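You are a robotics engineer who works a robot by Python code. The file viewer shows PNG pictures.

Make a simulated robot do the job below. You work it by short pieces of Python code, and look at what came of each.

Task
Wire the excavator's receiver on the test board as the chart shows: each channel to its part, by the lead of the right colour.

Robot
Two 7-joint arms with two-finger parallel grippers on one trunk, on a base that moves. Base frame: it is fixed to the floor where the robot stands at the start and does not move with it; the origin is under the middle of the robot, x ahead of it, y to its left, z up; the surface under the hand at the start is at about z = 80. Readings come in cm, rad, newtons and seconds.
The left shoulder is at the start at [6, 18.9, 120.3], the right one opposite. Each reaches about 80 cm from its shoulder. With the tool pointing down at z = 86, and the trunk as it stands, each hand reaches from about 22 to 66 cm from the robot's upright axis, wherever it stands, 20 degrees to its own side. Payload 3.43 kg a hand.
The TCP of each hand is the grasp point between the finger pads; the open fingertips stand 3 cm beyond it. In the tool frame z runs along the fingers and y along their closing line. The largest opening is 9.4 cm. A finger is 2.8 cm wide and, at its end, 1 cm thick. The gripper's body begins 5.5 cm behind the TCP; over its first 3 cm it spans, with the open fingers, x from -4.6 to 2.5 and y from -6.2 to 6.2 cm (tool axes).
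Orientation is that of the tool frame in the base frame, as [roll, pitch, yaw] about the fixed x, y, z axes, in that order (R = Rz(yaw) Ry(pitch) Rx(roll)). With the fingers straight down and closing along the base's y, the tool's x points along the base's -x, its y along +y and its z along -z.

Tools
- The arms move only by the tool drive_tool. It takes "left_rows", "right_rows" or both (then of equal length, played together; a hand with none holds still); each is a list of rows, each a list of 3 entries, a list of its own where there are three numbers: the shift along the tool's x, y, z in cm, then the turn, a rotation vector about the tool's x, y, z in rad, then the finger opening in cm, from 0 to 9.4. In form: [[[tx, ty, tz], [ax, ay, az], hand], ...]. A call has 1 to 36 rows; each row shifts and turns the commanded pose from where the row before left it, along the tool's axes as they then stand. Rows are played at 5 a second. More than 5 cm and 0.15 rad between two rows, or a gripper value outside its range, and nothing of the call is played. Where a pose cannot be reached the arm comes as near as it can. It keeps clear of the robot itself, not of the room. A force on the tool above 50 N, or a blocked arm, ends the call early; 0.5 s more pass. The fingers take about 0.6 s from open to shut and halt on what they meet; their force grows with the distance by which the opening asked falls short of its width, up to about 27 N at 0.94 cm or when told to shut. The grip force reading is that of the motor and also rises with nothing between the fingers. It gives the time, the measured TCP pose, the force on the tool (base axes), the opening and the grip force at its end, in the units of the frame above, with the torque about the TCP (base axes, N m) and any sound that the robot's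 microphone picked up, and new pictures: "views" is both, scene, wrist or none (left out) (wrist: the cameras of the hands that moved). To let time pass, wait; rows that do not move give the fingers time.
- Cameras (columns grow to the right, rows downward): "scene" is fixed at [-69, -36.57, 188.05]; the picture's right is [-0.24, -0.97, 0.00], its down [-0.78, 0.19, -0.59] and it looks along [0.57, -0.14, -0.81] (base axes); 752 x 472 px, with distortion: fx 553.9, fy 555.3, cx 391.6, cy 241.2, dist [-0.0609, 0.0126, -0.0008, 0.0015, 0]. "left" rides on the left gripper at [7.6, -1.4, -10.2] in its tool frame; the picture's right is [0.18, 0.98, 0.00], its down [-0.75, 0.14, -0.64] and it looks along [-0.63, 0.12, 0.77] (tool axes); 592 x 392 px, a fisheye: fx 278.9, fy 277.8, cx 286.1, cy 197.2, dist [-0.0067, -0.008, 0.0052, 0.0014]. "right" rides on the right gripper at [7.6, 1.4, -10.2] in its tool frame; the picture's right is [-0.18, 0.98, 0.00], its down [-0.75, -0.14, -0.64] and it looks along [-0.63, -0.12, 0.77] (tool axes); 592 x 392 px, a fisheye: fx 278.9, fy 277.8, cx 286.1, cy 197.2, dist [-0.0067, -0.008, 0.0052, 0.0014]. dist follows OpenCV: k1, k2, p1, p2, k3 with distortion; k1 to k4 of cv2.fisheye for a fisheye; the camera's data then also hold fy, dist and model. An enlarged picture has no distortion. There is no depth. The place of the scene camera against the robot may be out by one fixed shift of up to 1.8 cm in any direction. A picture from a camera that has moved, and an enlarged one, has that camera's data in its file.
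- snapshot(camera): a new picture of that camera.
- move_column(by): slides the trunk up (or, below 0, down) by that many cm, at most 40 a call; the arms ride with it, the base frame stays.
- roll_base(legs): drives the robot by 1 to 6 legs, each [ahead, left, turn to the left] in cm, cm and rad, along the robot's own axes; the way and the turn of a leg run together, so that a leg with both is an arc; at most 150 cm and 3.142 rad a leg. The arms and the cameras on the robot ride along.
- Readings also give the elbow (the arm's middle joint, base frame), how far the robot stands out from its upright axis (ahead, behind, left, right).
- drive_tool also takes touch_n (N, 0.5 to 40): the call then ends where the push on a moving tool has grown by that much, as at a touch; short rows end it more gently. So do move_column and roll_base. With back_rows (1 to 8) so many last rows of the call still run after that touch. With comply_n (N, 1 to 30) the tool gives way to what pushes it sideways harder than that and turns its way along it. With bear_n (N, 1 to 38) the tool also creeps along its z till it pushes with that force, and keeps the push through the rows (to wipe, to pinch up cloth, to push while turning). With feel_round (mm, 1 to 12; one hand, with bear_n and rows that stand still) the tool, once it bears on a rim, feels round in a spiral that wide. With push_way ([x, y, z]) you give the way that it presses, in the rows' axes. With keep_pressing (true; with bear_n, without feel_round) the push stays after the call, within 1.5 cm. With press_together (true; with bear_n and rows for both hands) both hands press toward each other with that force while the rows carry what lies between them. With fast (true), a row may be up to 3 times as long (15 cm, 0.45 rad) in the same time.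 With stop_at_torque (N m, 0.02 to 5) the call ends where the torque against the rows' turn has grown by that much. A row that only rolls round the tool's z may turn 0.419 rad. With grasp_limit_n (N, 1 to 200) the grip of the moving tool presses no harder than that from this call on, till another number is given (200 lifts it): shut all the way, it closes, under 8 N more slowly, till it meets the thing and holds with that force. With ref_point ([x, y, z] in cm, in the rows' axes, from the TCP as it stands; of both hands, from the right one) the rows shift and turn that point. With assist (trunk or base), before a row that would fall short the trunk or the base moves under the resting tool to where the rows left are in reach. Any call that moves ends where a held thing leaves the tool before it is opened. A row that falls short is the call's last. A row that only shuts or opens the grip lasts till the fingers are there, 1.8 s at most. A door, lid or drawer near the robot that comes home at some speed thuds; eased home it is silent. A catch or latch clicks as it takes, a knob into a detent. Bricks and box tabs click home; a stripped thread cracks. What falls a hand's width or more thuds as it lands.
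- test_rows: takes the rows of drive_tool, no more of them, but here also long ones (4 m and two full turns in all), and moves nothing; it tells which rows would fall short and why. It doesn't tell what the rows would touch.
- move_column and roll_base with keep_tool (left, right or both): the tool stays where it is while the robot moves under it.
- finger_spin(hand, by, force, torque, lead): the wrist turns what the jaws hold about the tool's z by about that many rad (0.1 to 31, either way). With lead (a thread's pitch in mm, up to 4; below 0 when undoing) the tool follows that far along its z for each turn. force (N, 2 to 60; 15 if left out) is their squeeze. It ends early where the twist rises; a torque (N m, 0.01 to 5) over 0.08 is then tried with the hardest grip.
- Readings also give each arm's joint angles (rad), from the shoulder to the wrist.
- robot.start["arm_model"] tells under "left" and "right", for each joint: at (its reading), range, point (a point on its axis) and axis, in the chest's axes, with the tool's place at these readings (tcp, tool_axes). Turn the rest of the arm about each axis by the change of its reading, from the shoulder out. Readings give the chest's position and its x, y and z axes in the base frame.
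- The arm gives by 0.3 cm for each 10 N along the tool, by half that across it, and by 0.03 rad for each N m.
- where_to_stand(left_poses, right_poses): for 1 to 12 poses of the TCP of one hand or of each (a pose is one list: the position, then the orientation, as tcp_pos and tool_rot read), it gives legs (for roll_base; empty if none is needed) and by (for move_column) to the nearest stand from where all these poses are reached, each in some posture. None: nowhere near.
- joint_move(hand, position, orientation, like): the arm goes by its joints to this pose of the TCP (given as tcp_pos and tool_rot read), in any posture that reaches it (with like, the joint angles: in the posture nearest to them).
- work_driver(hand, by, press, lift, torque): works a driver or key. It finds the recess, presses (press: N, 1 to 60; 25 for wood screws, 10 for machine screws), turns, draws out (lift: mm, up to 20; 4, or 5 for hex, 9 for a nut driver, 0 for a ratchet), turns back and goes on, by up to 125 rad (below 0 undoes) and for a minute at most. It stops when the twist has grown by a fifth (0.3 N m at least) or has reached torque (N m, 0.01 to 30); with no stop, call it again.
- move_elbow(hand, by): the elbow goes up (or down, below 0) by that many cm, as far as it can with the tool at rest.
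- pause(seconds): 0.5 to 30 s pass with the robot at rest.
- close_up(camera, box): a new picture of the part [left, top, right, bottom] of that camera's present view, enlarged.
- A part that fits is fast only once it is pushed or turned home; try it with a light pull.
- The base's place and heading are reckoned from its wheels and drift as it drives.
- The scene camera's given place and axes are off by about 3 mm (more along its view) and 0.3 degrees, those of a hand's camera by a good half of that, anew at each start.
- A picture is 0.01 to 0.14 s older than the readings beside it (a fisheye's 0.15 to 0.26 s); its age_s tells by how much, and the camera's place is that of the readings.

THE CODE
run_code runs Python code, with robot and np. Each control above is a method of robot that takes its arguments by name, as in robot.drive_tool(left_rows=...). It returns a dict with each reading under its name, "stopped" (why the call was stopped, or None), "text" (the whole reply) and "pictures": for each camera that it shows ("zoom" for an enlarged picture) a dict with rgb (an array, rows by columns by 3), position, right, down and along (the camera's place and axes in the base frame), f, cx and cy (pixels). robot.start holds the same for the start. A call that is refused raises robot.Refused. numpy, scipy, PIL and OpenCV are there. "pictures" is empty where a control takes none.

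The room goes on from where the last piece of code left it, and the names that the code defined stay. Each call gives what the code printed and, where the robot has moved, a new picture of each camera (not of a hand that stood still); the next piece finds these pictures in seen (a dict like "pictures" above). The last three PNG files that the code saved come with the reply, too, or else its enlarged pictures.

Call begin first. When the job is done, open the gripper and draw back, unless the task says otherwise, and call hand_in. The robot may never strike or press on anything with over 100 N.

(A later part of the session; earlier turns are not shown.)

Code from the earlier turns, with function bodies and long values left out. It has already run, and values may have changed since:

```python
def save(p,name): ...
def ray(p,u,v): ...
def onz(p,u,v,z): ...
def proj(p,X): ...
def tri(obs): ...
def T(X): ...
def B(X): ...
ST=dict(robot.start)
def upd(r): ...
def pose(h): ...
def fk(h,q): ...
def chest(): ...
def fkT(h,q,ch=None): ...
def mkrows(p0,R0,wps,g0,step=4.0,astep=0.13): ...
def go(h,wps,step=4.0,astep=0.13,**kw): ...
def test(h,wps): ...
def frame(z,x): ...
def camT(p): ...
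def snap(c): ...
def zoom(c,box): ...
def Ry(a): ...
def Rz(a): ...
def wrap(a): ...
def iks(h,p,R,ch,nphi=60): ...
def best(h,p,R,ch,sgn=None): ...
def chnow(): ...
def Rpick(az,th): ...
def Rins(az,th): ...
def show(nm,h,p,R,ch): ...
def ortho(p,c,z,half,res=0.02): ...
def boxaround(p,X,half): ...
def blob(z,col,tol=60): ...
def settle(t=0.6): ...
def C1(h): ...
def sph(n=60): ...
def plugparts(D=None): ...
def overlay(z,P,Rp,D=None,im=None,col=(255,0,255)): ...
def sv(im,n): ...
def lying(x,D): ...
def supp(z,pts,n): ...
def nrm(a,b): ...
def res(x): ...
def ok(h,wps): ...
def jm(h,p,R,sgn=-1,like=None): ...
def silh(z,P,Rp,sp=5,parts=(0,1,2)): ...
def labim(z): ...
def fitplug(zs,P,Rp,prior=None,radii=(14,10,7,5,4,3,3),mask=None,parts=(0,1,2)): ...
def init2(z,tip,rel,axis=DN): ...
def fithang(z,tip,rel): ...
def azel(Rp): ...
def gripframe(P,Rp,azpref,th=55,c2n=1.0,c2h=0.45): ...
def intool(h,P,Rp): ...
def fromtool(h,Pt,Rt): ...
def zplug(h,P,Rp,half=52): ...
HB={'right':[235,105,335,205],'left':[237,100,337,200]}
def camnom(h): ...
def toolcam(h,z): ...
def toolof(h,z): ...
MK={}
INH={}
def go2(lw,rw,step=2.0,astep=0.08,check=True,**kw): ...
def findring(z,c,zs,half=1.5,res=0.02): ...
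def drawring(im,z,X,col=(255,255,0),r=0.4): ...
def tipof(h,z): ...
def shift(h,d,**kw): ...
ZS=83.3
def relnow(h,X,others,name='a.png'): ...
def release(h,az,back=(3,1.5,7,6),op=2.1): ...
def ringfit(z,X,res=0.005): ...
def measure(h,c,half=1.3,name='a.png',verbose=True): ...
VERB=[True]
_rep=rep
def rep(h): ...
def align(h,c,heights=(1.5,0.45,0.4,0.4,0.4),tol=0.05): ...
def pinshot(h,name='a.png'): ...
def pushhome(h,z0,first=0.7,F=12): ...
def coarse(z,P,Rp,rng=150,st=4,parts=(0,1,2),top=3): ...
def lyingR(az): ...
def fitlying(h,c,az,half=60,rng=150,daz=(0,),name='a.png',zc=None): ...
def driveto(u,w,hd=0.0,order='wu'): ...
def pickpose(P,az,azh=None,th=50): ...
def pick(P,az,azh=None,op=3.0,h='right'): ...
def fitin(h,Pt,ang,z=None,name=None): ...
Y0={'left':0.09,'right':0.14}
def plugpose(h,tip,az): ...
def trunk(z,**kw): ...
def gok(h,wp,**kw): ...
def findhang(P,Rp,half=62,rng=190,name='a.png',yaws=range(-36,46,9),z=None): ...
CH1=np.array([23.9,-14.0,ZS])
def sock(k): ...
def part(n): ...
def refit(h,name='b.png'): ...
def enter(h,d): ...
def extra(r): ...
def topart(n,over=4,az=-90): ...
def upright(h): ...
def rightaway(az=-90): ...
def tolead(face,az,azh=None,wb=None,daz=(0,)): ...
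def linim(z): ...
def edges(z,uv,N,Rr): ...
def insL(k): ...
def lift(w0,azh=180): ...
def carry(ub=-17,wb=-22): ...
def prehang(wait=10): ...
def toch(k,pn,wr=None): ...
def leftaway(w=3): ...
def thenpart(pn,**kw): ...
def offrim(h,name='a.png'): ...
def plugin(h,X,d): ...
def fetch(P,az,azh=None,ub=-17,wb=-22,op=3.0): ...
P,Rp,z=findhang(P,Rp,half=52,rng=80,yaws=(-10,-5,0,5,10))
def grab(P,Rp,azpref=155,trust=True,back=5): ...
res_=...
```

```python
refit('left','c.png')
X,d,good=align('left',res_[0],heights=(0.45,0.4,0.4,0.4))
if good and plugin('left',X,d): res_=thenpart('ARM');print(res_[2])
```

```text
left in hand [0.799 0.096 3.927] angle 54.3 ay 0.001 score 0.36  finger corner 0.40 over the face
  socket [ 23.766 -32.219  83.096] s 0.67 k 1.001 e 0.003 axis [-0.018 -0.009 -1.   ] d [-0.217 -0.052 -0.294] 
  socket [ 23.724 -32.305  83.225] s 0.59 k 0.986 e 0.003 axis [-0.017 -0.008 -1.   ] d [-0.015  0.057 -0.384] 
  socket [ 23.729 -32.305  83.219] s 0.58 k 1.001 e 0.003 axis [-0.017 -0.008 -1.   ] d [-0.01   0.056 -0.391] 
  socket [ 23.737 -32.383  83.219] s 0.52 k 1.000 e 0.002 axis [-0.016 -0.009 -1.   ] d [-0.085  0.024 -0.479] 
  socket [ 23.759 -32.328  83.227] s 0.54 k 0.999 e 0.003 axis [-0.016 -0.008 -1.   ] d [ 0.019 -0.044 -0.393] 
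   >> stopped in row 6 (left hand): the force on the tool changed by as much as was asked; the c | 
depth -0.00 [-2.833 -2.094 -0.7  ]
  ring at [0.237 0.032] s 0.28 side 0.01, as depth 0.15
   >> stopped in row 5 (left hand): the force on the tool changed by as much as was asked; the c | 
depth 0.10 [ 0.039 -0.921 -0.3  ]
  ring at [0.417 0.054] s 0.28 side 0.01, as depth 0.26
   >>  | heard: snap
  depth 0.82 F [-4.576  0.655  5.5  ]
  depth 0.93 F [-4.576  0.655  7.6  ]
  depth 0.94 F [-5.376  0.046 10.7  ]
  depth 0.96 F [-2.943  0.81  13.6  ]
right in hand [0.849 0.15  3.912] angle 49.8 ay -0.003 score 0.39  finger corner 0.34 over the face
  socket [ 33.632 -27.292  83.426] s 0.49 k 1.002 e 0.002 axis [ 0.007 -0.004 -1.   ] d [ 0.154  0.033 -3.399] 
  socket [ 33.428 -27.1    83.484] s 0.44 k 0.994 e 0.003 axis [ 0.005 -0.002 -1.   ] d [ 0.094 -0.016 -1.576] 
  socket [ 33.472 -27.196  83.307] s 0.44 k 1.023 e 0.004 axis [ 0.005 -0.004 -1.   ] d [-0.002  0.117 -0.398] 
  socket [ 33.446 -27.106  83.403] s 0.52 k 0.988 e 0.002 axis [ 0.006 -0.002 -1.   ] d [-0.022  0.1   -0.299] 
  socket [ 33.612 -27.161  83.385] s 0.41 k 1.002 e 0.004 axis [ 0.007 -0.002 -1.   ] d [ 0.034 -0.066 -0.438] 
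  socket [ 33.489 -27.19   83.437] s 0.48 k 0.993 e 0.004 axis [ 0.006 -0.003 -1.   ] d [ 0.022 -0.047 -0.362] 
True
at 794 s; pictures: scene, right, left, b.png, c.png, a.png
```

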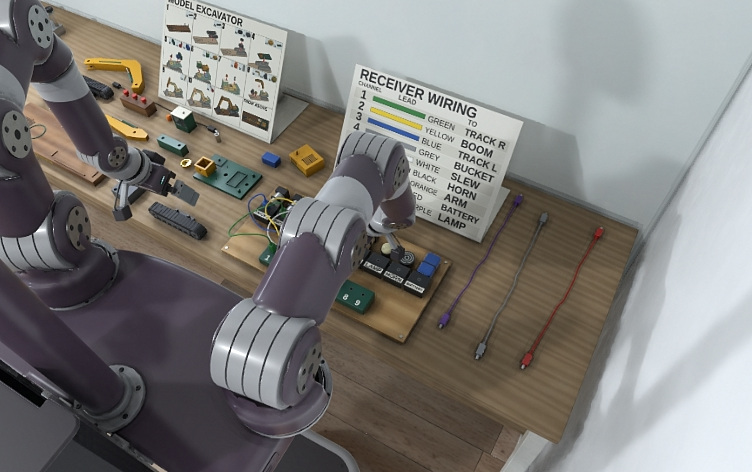

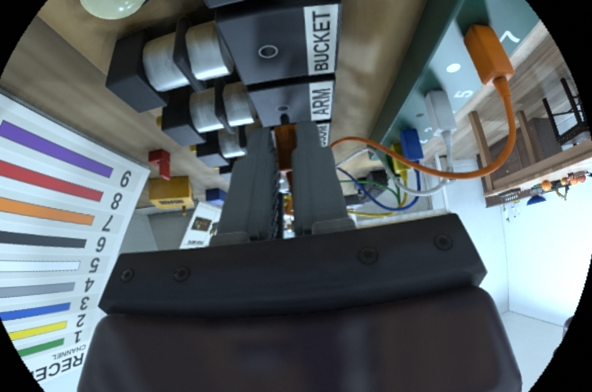

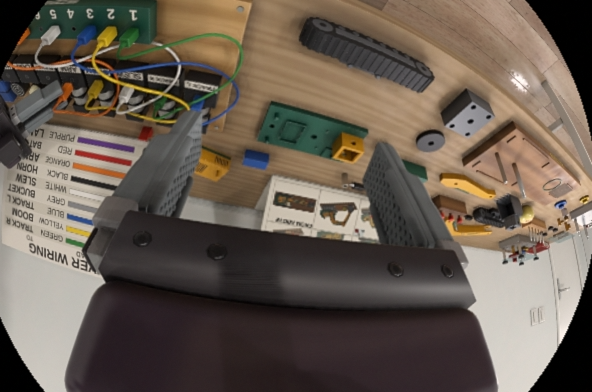

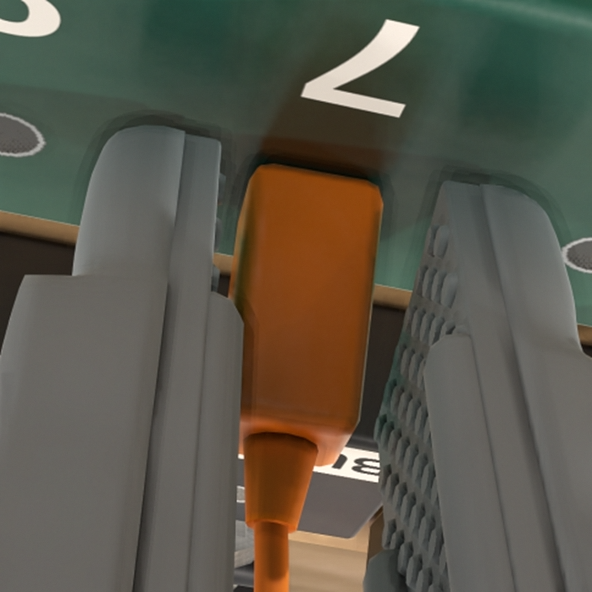

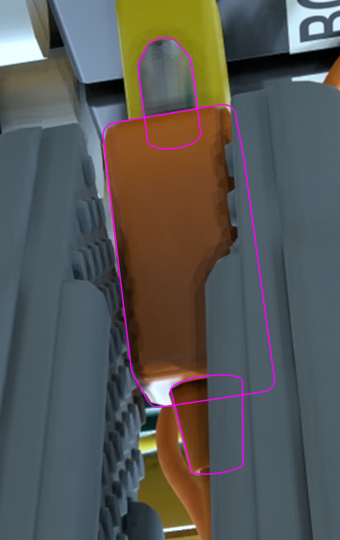

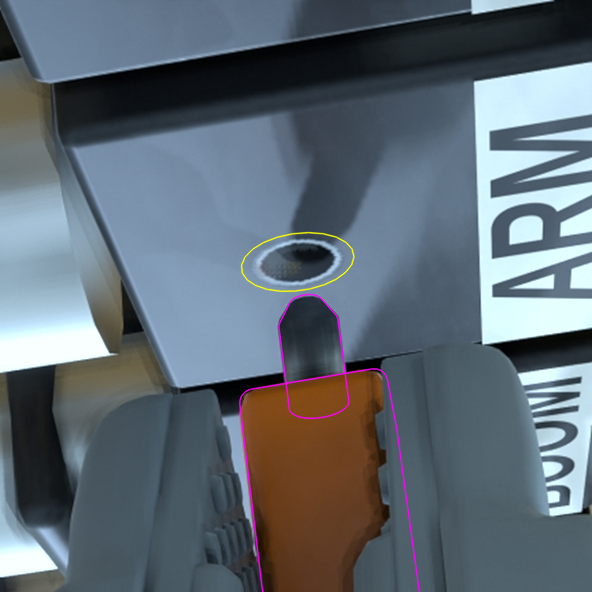

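```python
X,d,good=res_
done=plugin('right',X,d);print(done)
if done:
    rightaway()
    P,az,z=tolead([23.4,-65.3],181,181,daz=(-5,5))
```

```text
>> stopped in row 8 (right hand): the force on the tool changed by as much as was asked; the  | 
depth 0.04 [-0.542 -1.325  0.6  ]
  ring at [ 0.006 -0.002] s 0.41 side 0.01, as depth -0.00
   >> stopped in row 7 (right hand): the force on the tool changed by as much as was asked; the  | 
depth 0.22 [-1.151 -2.578  1.8  ]
  ring at [0.067 0.658] s 0.26 side 0.00, as depth 0.33
   >>  | heard: snap
  depth 0.85 F [-2.433 -2.816  7.4  ]
  depth 0.92 F [-0.957 -3.08   9.4  ]
  depth 0.94 F [-3.374 -3.42  15.4  ]
True
base (array([  5.43 , -50.149, 129.12 ]), np.float64(-0.01468303423610356))
right p [ 26.754 -65.186  91.34 ] z [-0.768 -0.013 -0.64 ] x [-0.64  -0.013  0.768] F [ 0.205 -0.219 -0.1  ] w 4.46 0.0 q [-0.152  1.311  0.136  1.822  0.133  0.75  -0.024]
lying [ 23.036 -65.642  81.072] az 178.4 score 0.38 [0.377 0.32  0.376 0.258]
at 821 s; pictures: scene, right, left, c.png, b.png, a.png
```

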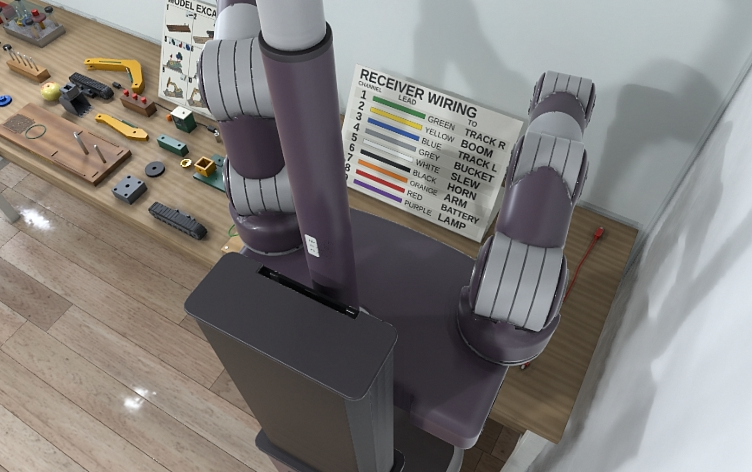

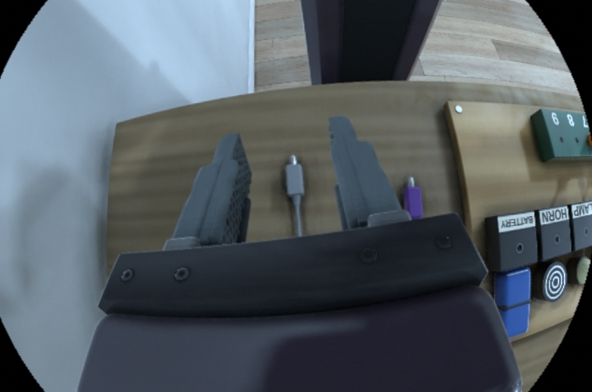

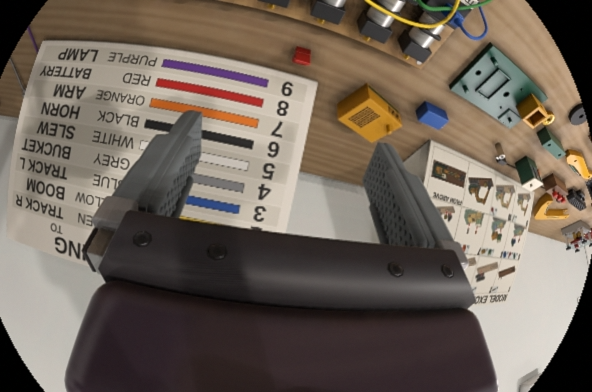

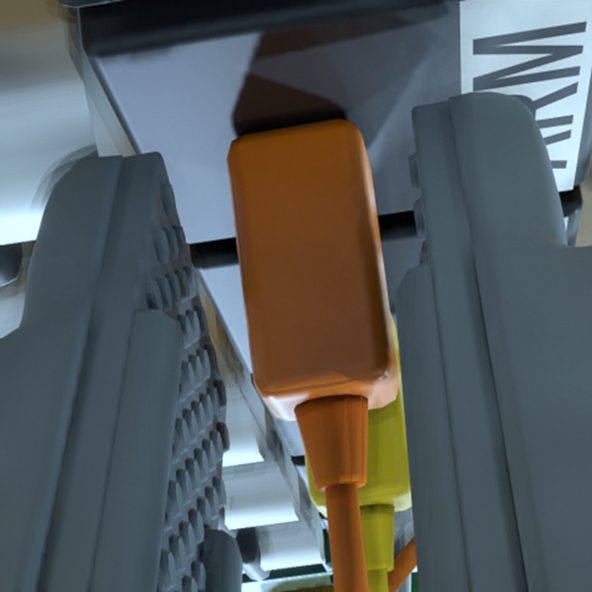

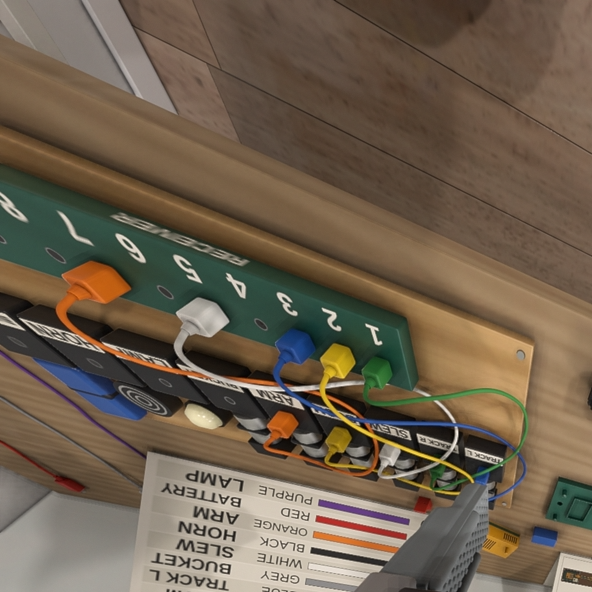

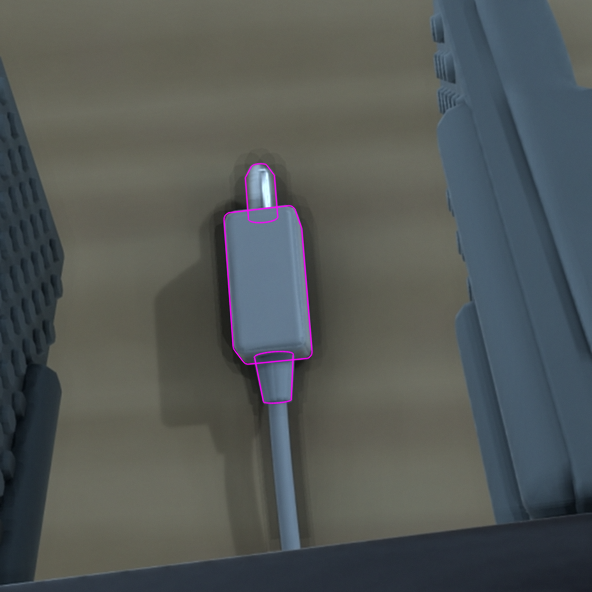

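```python
P,Rp=fetch(P,az,wb=-28)
```

```text
lying [ 22.959 -65.463  81.129] az 178.3 score 0.34 [0.345 0.336]
correction [-0.302  0.113 -1.244]
   >> stopped in row 7 (right hand): the force on the tool changed by as much as was asked; the  | 
touch at 80.04971520972589
right in hand [0.624 0.095 4.01 ] angle 51.2 ay -0.011 score 0.28  finger corner 0.30 over the face
right p [ 27.333 -65.836  87.86 ] z [-0.767  0.016 -0.641] x [-0.641  0.022  0.768] F [-0.931 -0.321 -0.1  ] w 1.22 27.6 q [-0.11   1.408  0.15   1.695  0.131  0.763 -0.01 ]
base (array([-16.837, -28.103, 140.51 ]), np.float64(-0.014752301822017465))
[ 33.983 -39.092  95.844]
hang [ 32.801 -38.78   95.686] axis [-0.018 -0.009 -1.   ] face az 150.7 score 0.36 [0.36  0.218 0.189 0.255 0.256 0.233 0.233 0.36  0.36  0.361 0.36  0.36  0.255]
at 880 s; pictures: scene, right, left, b.png, a.png
```

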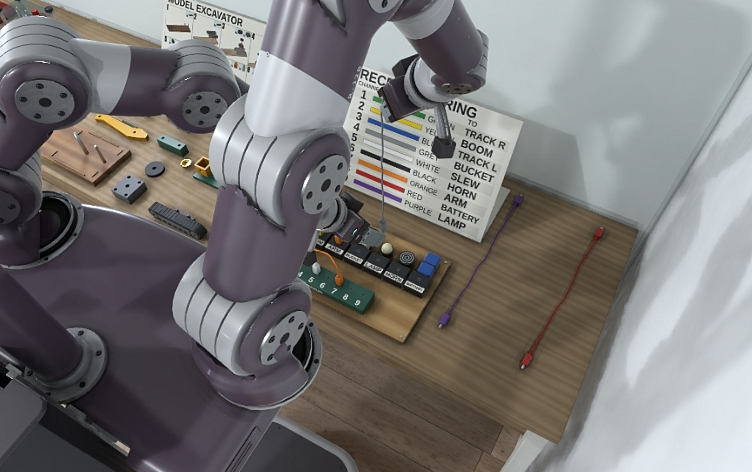

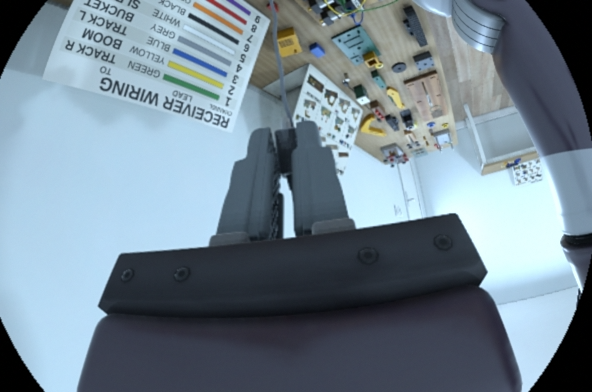

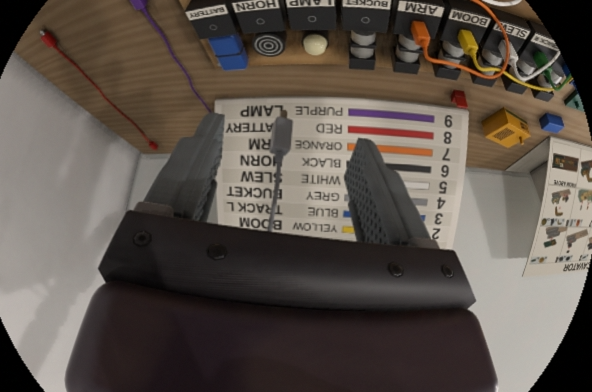

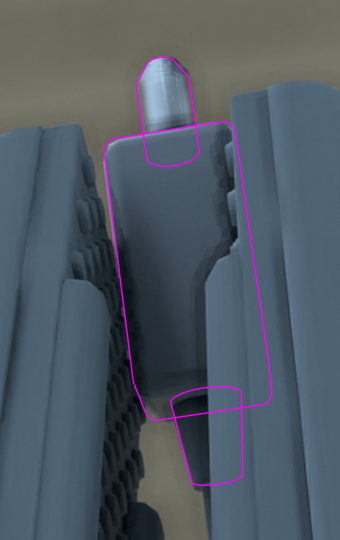

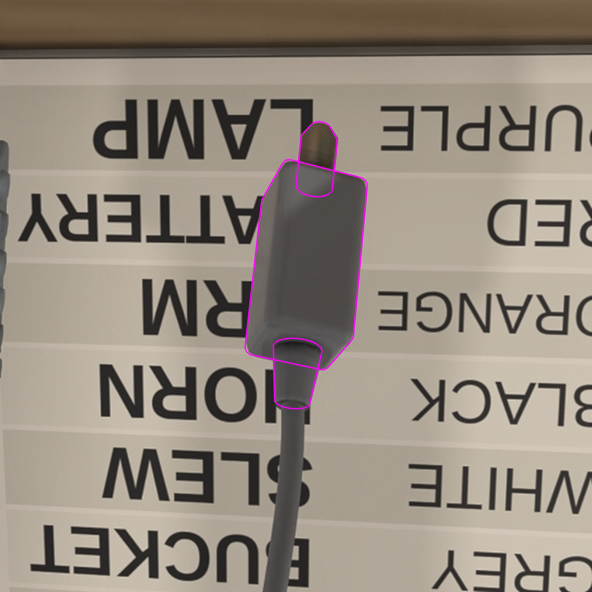

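```python
def toch(k,pn,wr=None):
    VERB[0]=False
    try:
        trunk(129.5,keep_tool='left');s=sock(k);c=part(pn);wr=(s[1]+c[1])/2 if wr is None else wr
        if not go2([plugpose('left',[s[0]-3.5,s[1],ZS+12],180)],[plugpose('right',[33,wr,114],-120)]): raise RuntimeError('go2')
        if not go2([plugpose('left',s+[-3.5,0,3.3],180)],[plugpose('right',[34,wr+1,105],-100)]): raise RuntimeError('go2')
        settle(1);X,d,good=measure('left',s)
        if not good: return X,d,False
        CH1[:2]+=(X-s)[:2]
        shift('left',[0,d[1],d[2]+1.4],step=0.8,touch_n=4);settle(0.5);refit('left','c.png');upright('left')
        r=shift('left',[d[0]-0.2,0,0],step=0.5,touch_n=3);settle(0.5)
        if r['stopped']: return X,d,False
        return align('left',X,heights=(0.5,0.4,0.4,0.4,0.4))
    finally: VERB[0]=True
if grab(P,Rp): 
    res_=toch(4,'BUCKET',wr=-28);print(res_)
```

```text
between fingers axis [-0.032 -0.007 -0.999] face az 150.1 score 0.33 correction [ 0.252 -0.125 -0.141]
left p [ 31.579 -37.838  99.57 ] z [ 0.482 -0.291 -0.826] x [-0.725  0.396 -0.563] F [ 0.376  0.624 -0.5  ] w 1.18 27.3 q [-0.595  0.972  0.92   0.918  0.145 -0.267 -0.049]
left in hand [ 1.31  -0.036  3.077] angle 58.0 ay 0.011 score 0.30  finger corner 0.02 over the face
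  socket [ 24.092 -23.603  83.361] s 0.50 k 0.995 e 0.003 axis [-0.003 -0.003 -1.   ] d [ 3.901 -0.341 -3.38 ] 
left in hand [1.386 0.071 3.198] angle 45.5 ay 0.020 score 0.24  finger corner 0.13 over the face
  socket [ 24.147 -23.581  83.21 ] s 0.46 k 1.020 e 0.003 axis [-0.003  0.    -1.   ] d [ 0.614  0.076 -1.34 ] 
  socket [ 24.186 -23.675  83.193] s 0.49 k 1.003 e 0.002 axis [-0.002  0.    -1.   ] d [-0.019  0.083 -0.521] 
  socket [ 24.29  -23.529  83.103] s 0.50 k 1.014 e 0.003 axis [-0.003 -0.    -1.   ] d [ 0.028  0.065 -0.436] 
  socket [ 24.275 -23.701  83.217] s 0.51 k 0.983 e 0.002 axis [-0.001 -0.001 -1.   ] d [ 0.008 -0.097 -0.344] 
  socket [ 24.28  -23.695  83.22 ] s 0.52 k 1.000 e 0.002 axis [-0.001 -0.001 -1.   ] d [ 0.01  -0.022 -0.357] 
(array([ 24.28 , -23.695,  83.22 ]), array([ 0.01 , -0.022, -0.357]), np.True_)
at 904 s; pictures: scene, right, left, c.png, a.png
```

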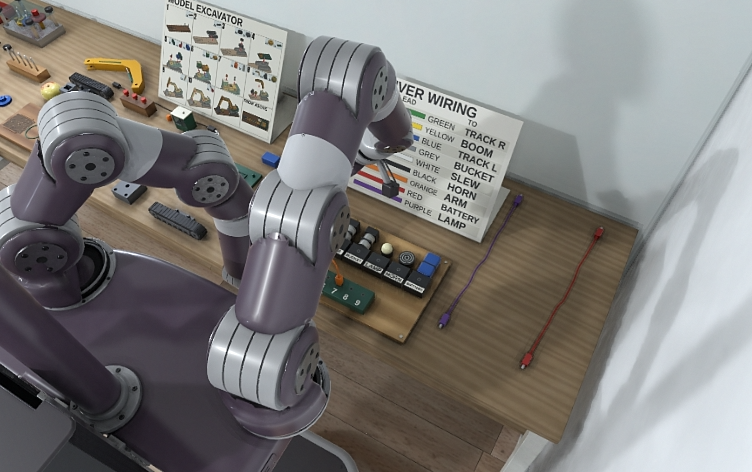

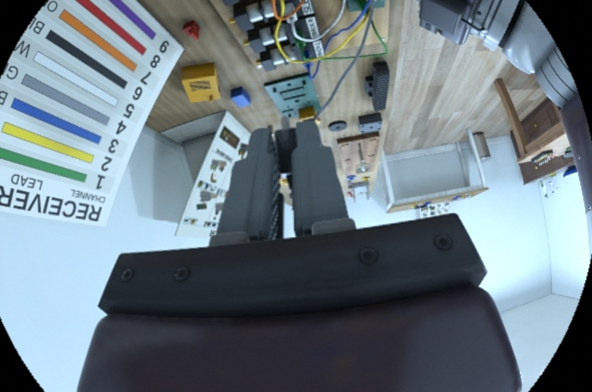

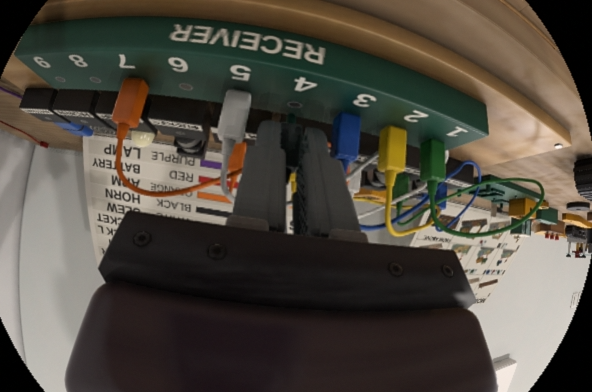

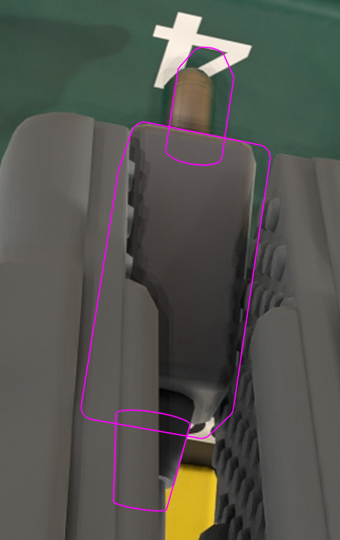

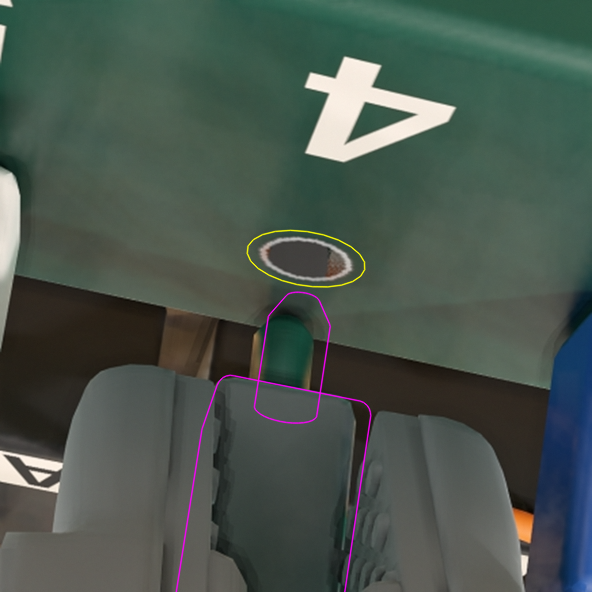

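```python
def fitin(h,Pt,ang,z=None,name=None,sp=0.15,sa=0.04):
    z=toolcam(h,z or zoom(h,HB[h]));z['mask']=MK[h];t=np.radians(ang);Pt=np.array(Pt,float)
    def prior(P,R): return np.array([R[1,2]/0.02,R[1,0]/0.01,(np.arctan2(R[2,2],R[0,2])-t)/sa,((P-R[:,2]*1.7)[1]-Y0[h])/0.02,(P-Pt)@camnom(h)[1][:,2]/sp])
    out=[];R0=frame([np.cos(t),0,np.sin(t)],[1,0,0]);P00=Pt.copy();P00[1]=Y0[h];dn=camnom(h)[1][:,1]
    for dx in(0,-0.1,0.1,0.2,-0.2,0.3,-0.3):
        out.append(fitplug(z,P00+dx*dn,R0,prior=prior,radii=(7,5,4,3,3)))
    P,R,sc,_=max(out,key=lambda o:o[2])
    an=np.degrees(np.arctan2(R[2,2],R[0,2]));c2=(P-[1.4,0,3])@R[:,2]
    print(h,'in hand',P,'angle %.1f ay %.3f score %.2f  finger corner %.2f over the face'%(an,R[1,2],sc,c2))
    INH[h]=(P,R);im=overlay(z,P,R)
    if name: sv(im[20:560,130:470],name)
    return im
shift('left',[-3.3,0,1.0],step=0.6,touch_n=3);settle(0.5)
fitin('left',[0.95,0.09,3.85],55,name='b.png')
gok('left',[plugpose('left',sock(4)+[-3.5,0,3.3],180)+(None,)],step=0.8,astep=0.05);settle(0.5)
refit('left','c.png')
```

```text
left p [ 19.756 -23.664  88.79 ] z [ 0.701 -0.021 -0.713] x [-0.713 -0.007 -0.701] F [ 0.419 -0.156  0.9  ] w 1.17 26.8 q [-0.696  0.719  1.368  1.239  0.585 -0.927  0.175]
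left in hand [0.884 0.093 4.105] angle 55.4 ay -0.005 score 0.35  finger corner 0.62 over the face
left p [ 19.043 -23.603  91.41 ] z [ 0.567  0.007 -0.824] x [-0.824  0.002 -0.567] F [-0.994 -0.107  0.1  ] w 1.17 27.3 q [-0.661  0.543  1.299  1.415  0.597 -0.698  0.103]
left in hand [0.886 0.092 4.091] angle 55.8 ay -0.003 score 0.33  finger corner 0.61 over the face
at 908 s; pictures: scene, left, b.png, c.png
```

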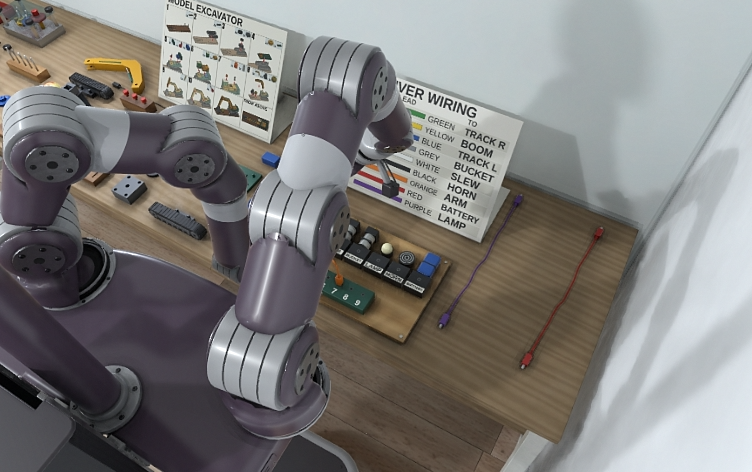

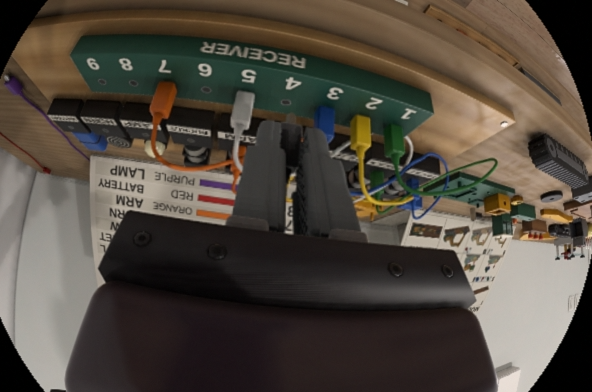

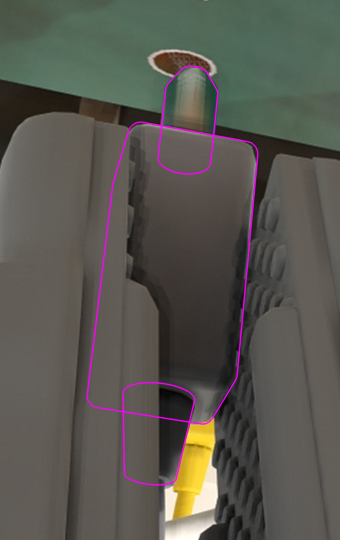

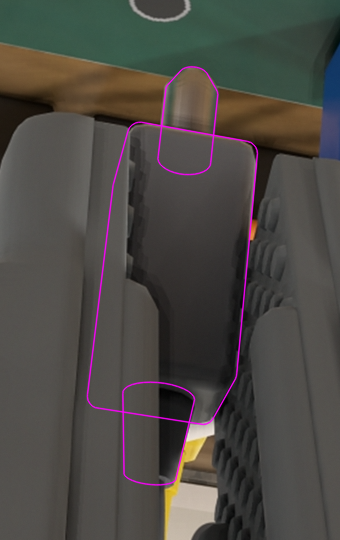

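```python
VERB[0]=False
X,d,good=measure('left',sock(4))
shift('left',[0,d[1],d[2]+1.4],step=0.8,touch_n=4);r=shift('left',[d[0]-0.2,0,0],step=0.5,touch_n=3);settle(0.5)
X,d,good=align('left',X,heights=(0.5,0.4,0.4,0.4,0.4))
if good and plugin('left',X,d): res_=thenpart('BUCKET');print(res_[2])
```

```text
socket [ 24.033 -23.566  83.309] s 0.49 k 0.999 e 0.003 axis [ 0.008  0.004 -1.   ] d [ 3.514 -0.114 -3.236] 
  socket [ 24.122 -23.631  83.301] s 0.48 k 1.001 e 0.003 axis [ 0.008  0.003 -1.   ] d [ 0.384 -0.009 -1.574] 
  socket [ 24.222 -23.588  83.311] s 0.49 k 0.999 e 0.002 axis [ 0.009  0.003 -1.   ] d [-0.01  -0.017 -0.463] 
   >> stopped in row 10 (left hand): the force on the tool changed by as much as was asked; the  | 
depth 0.19 [-0.277  2.203  0.2  ]
  ring at [0.436 0.079] s 0.30 side 0.03, as depth 0.28
  depth 0.83 F [-3.884  0.206  6.   ]
   >>  | heard: snap
  depth 0.95 F [-1.638 -0.297  6.9  ]
  depth 0.97 F [-4.512  2.492 10.7  ]
  depth 0.99 F [-4.044  3.75  17.   ]
right in hand [0.83  0.173 3.551] angle 51.1 ay -0.004 score 0.33  finger corner 0.07 over the face
  socket [ 33.329 -32.769  83.448] s 0.49 k 1.000 e 0.003 axis [-0.009 -0.003 -1.   ] d [-0.085  0.203 -3.498] 
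  socket [ 33.3   -32.667  83.49 ] s 0.44 k 0.995 e 0.004 axis [-0.009 -0.002 -1.   ] d [ 0.057  0.099 -1.549] 
  socket [ 33.304 -32.639  83.335] s 0.53 k 1.020 e 0.004 axis [-0.009 -0.002 -1.   ] d [ 0.03   0.087 -0.476] 
  socket [ 33.321 -32.666  83.425] s 0.55 k 0.989 e 0.004 axis [-0.007 -0.002 -1.   ] d [-0.061  0.099 -0.515] 
  socket [ 33.27  -32.633  83.379] s 0.41 k 1.006 e 0.003 axis [-0.008 -0.002 -1.   ] d [-0.012  0.005 -0.386] 
True
at 943 s; pictures: scene, right, left, b.png, c.png, a.png
```

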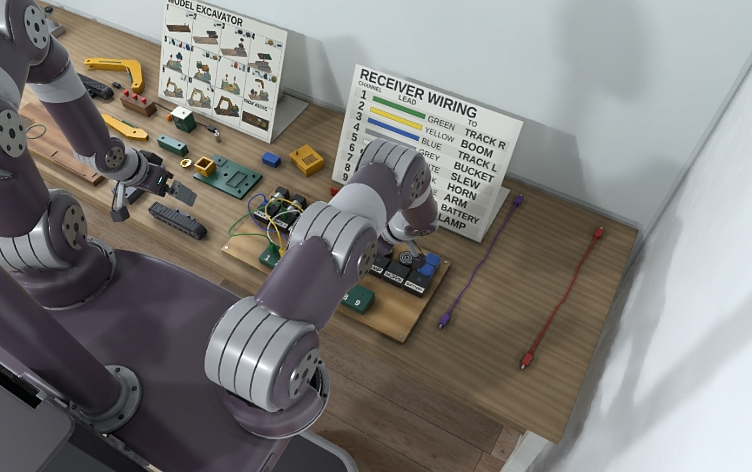

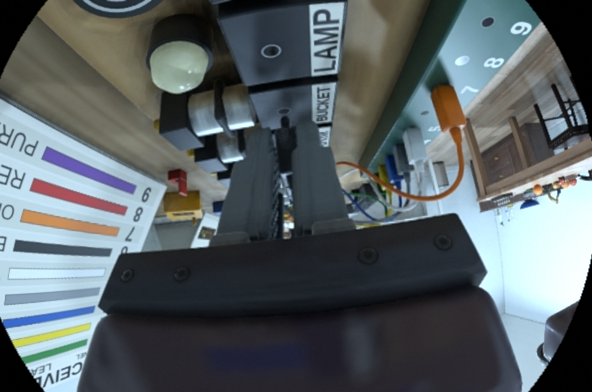

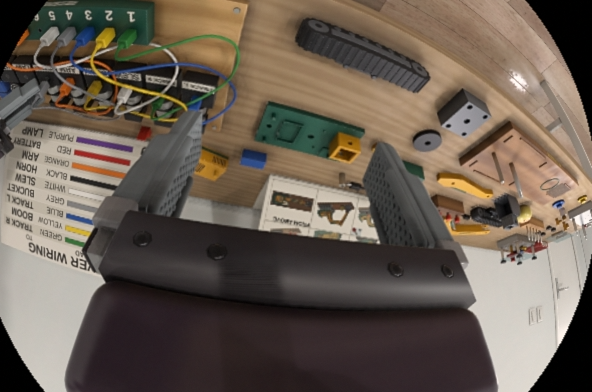

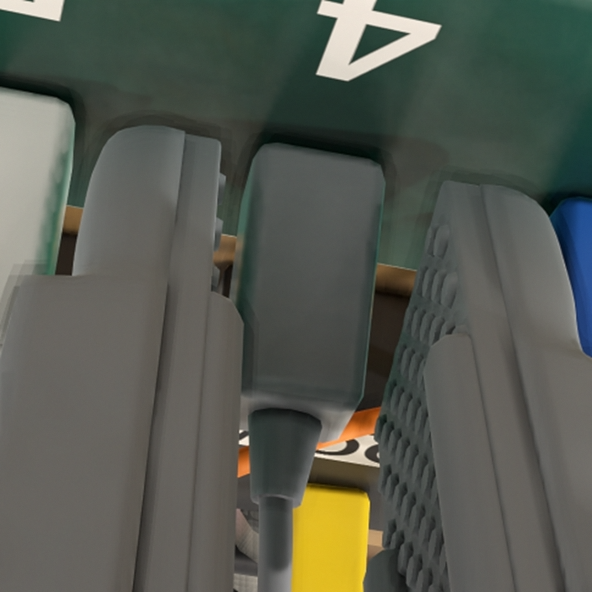

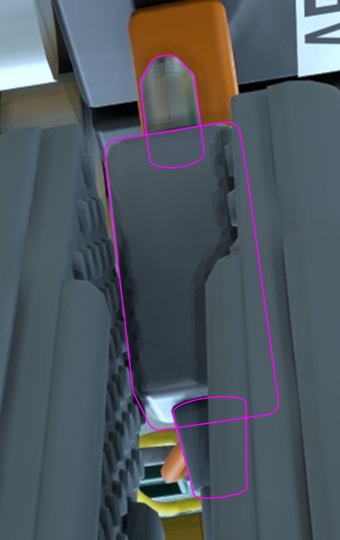

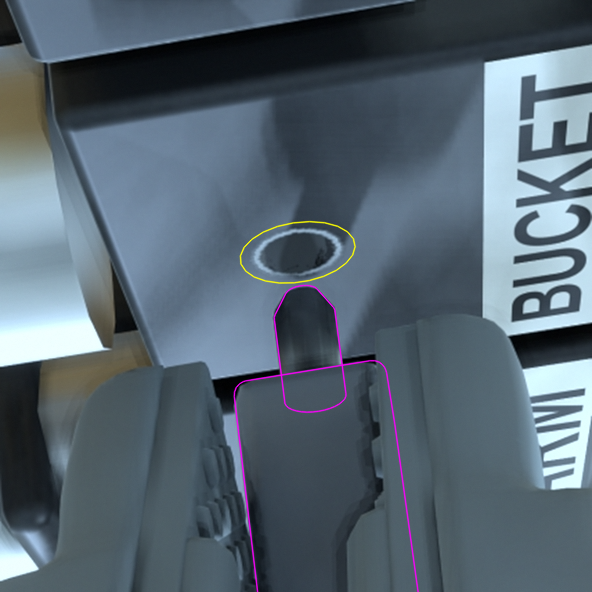

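```python
shift('right',[0,0,0.4]);settle(0.5)
fitin('right',[0.71,0.13,3.84],50,name='c.png',sp=0.05,sa=0.02);upright('right')
X,d,good=align('right',res_[0],heights=(0.45,0.4,0.4,0.4))
done=good and plugin('right',X,d);print(done)
```

```text
right p [ 33.662 -34.118  88.41 ] z [-0.014  0.624 -0.781] x [ 0.001 -0.781 -0.624] F [ 0.341 -0.366 -0.1  ] w 1.22 27.2 q [-0.019  1.497 -0.003  1.281 -2.005 -0.761  0.562]
right in hand [0.697 0.145 3.85 ] angle 50.2 ay 0.001 score 0.32  finger corner 0.20 over the face
right p [ 33.53  -34.241  88.33 ] z [-0.006  0.642 -0.767] x [ 0.01  -0.767 -0.642] F [ 0.141 -0.005  0.1  ] w 1.22 26.9 q [-0.01   1.499  0.005  1.281 -1.976 -0.773  0.518]
  socket [ 33.354 -32.687  83.432] s 0.43 k 0.993 e 0.004 axis [ 0.     0.002 -1.   ] d [-0.026 -0.324 -0.596] 
  socket [ 33.32  -32.708  83.421] s 0.42 k 1.001 e 0.004 axis [ 0.001  0.002 -1.   ] d [ 0.022 -0.004 -0.384] 
   >> stopped in row 6 (right hand): the force on the tool changed by as much as was asked; the  | 
depth -0.09 [ 0.784 -1.867 -0.9  ]
  ring at [-0.001 -0.022] s 0.38 side 0.00, as depth -0.01
   >> stopped in row 8 (right hand): the force on the tool changed by as much as was asked; the  | 
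depth 0.35 [-1.038  0.673 -0.8  ]
  ring at [0.058 0.839] s 0.22 side 0.01, as depth 0.40
   >>  | heard: snap
  depth 0.81 F [-1.775 -2.202  7.1  ]
  depth 0.98 F [-0.844 -1.881  7.8  ]
  depth 0.99 F [-1.985 -2.124 11.8  ]
  depth 1.00 F [-0.864 -2.446 14.5  ]
True
at 958 s; pictures: scene, right, c.png, a.png, b.png
```

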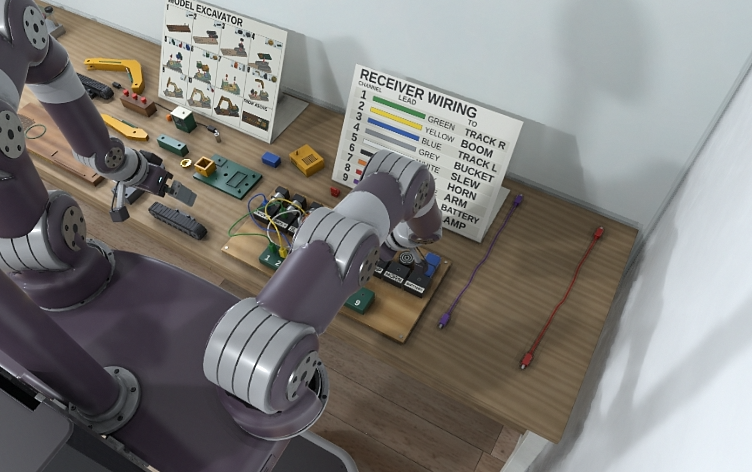

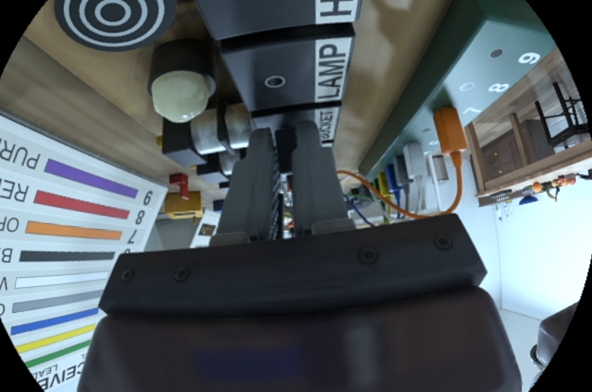

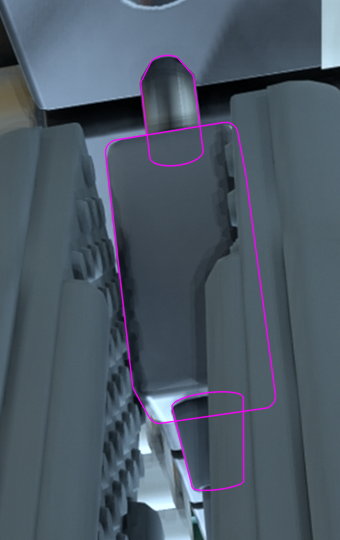

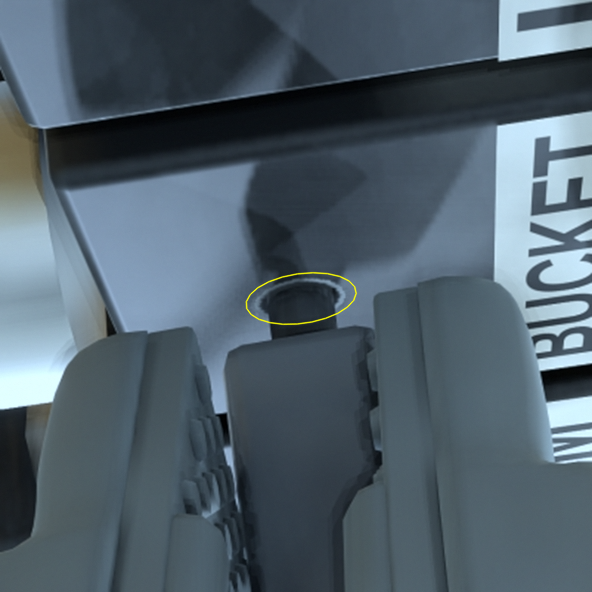

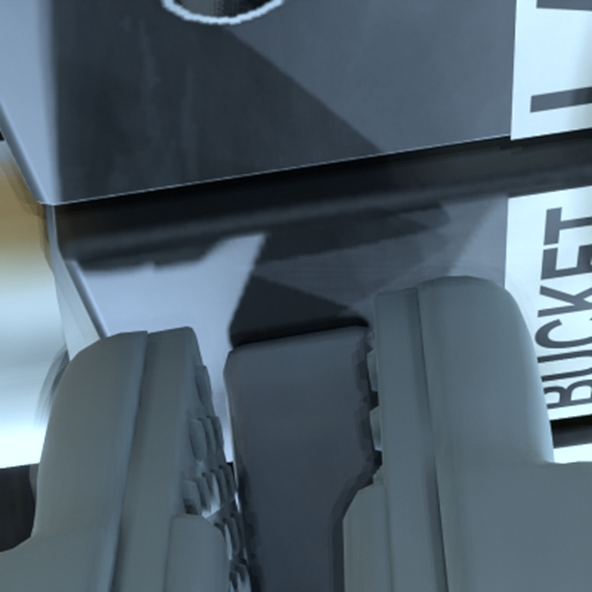

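```python
rightaway()
P,az,z=tolead([26.1,-55.5],178,171,daz=(-5,5))
```

```text
base (array([  8.026, -41.261, 128.72 ]), np.float64(-0.01680389515121316))
right p [ 29.367 -55.598  90.97 ] z [-0.759  0.121 -0.64 ] x [-0.632  0.103  0.768] F [0.088 0.492 1.   ] w 4.49 0.2 q [-0.089  1.309  0.183  1.775  0.258  0.754 -0.04 ]
lying [ 25.992 -56.153  81.093] az 175.5 score 0.38 [0.382 0.294 0.382 0.221]
at 976 s; pictures: scene, right, left, c.png, b.png, a.png
```

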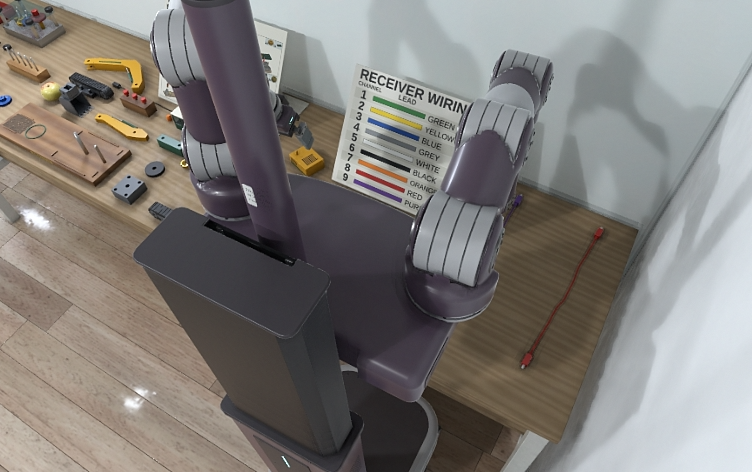

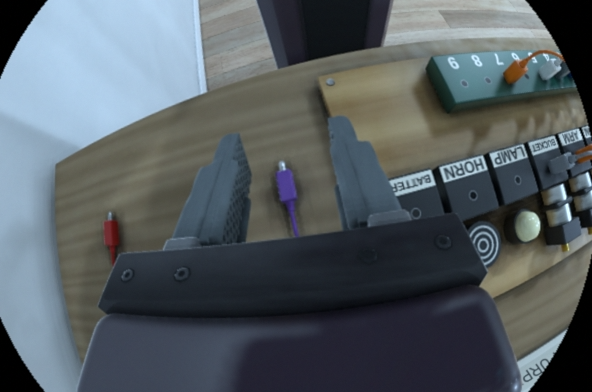

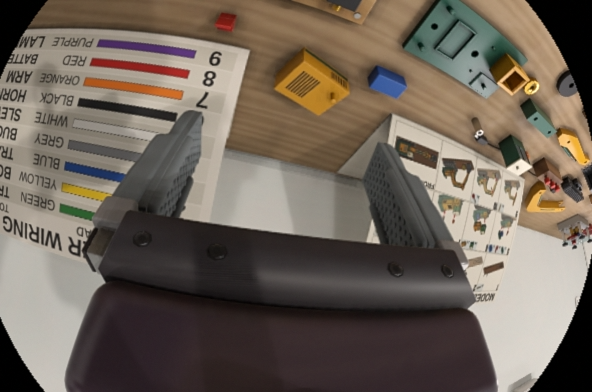

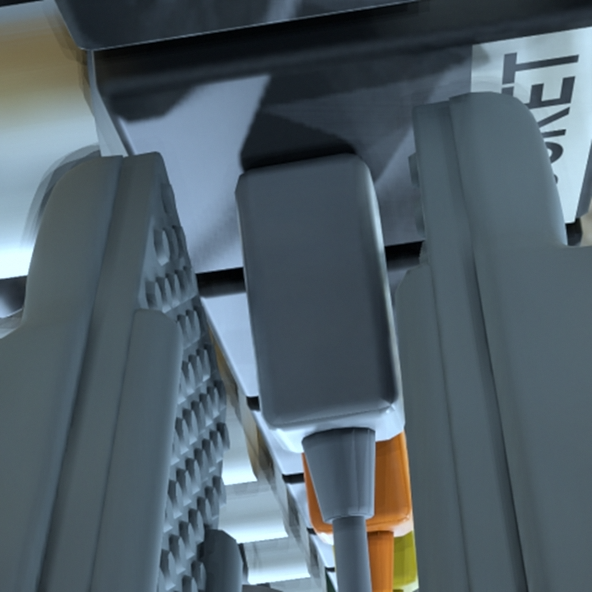

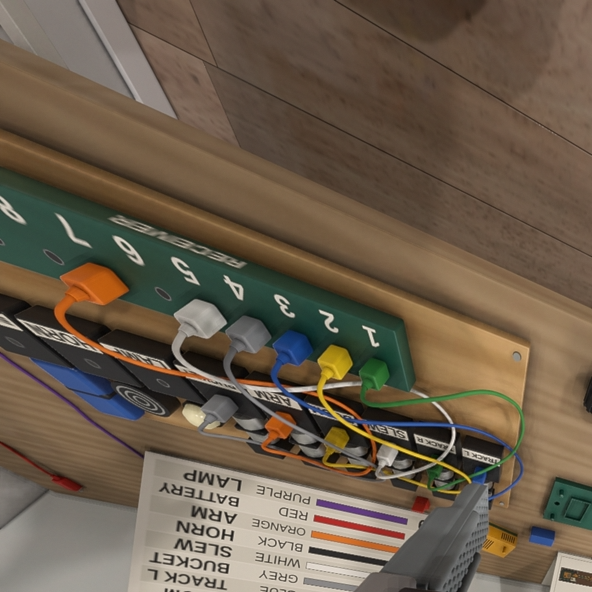

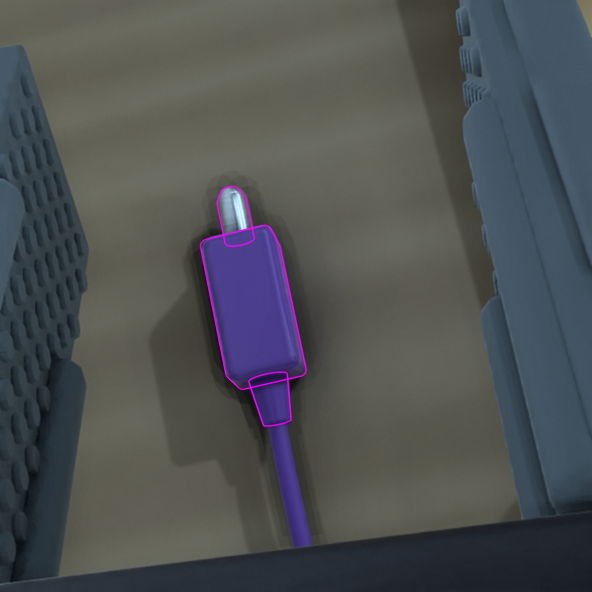

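```python
def fetch(P,az,azh=None,ub=-17,wb=-22,op=3.0,dw=-0.5):
    if not pick(P,az,azh,op=op): return None,None
    VERB[0]=False
    try:
        lift(P[1]+dw);carry(ub,wb);P,Rp=prehang();print(P);P,Rp,z=findhang(P,Rp,half=55,rng=120)
    finally: VERB[0]=True
    return P,Rp
P,Rp=fetch(P,az,172,wb=-35,dw=-4)
```

```text
lying [ 26.025 -56.185  81.195] az 175.0 score 0.36 [0.358 0.35 ]
correction [-0.052 -0.181 -1.473]
   >> stopped in row 9 (right hand): the force on the tool changed by as much as was asked; the  | 
touch at 79.88825876764349
right in hand [0.683 0.099 4.091] angle 50.5 ay -0.007 score 0.32  finger corner 0.38 over the face
right p [ 30.249 -56.676  88.04 ] z [-0.759  0.109 -0.642] x [-0.635  0.09   0.767] F [ 0.356  0.058 -0.3  ] w 1.18 26.6 q [-0.056  1.398  0.185  1.651  0.199  0.782 -0.026]
base (array([-16.318, -35.111, 140.45 ]), np.float64(-0.005345306474608064))
[ 33.829 -45.811  95.942]
hang [ 33.756 -46.021  95.76 ] axis [-0.015 -0.015 -1.   ] face az 91.1 score 0.40 [0.323 0.194 0.195 0.396 0.396 0.396 0.396 0.324 0.325 0.325 0.326 0.396 0.396]
at 1033 s; pictures: scene, right, left, b.png, a.png
```

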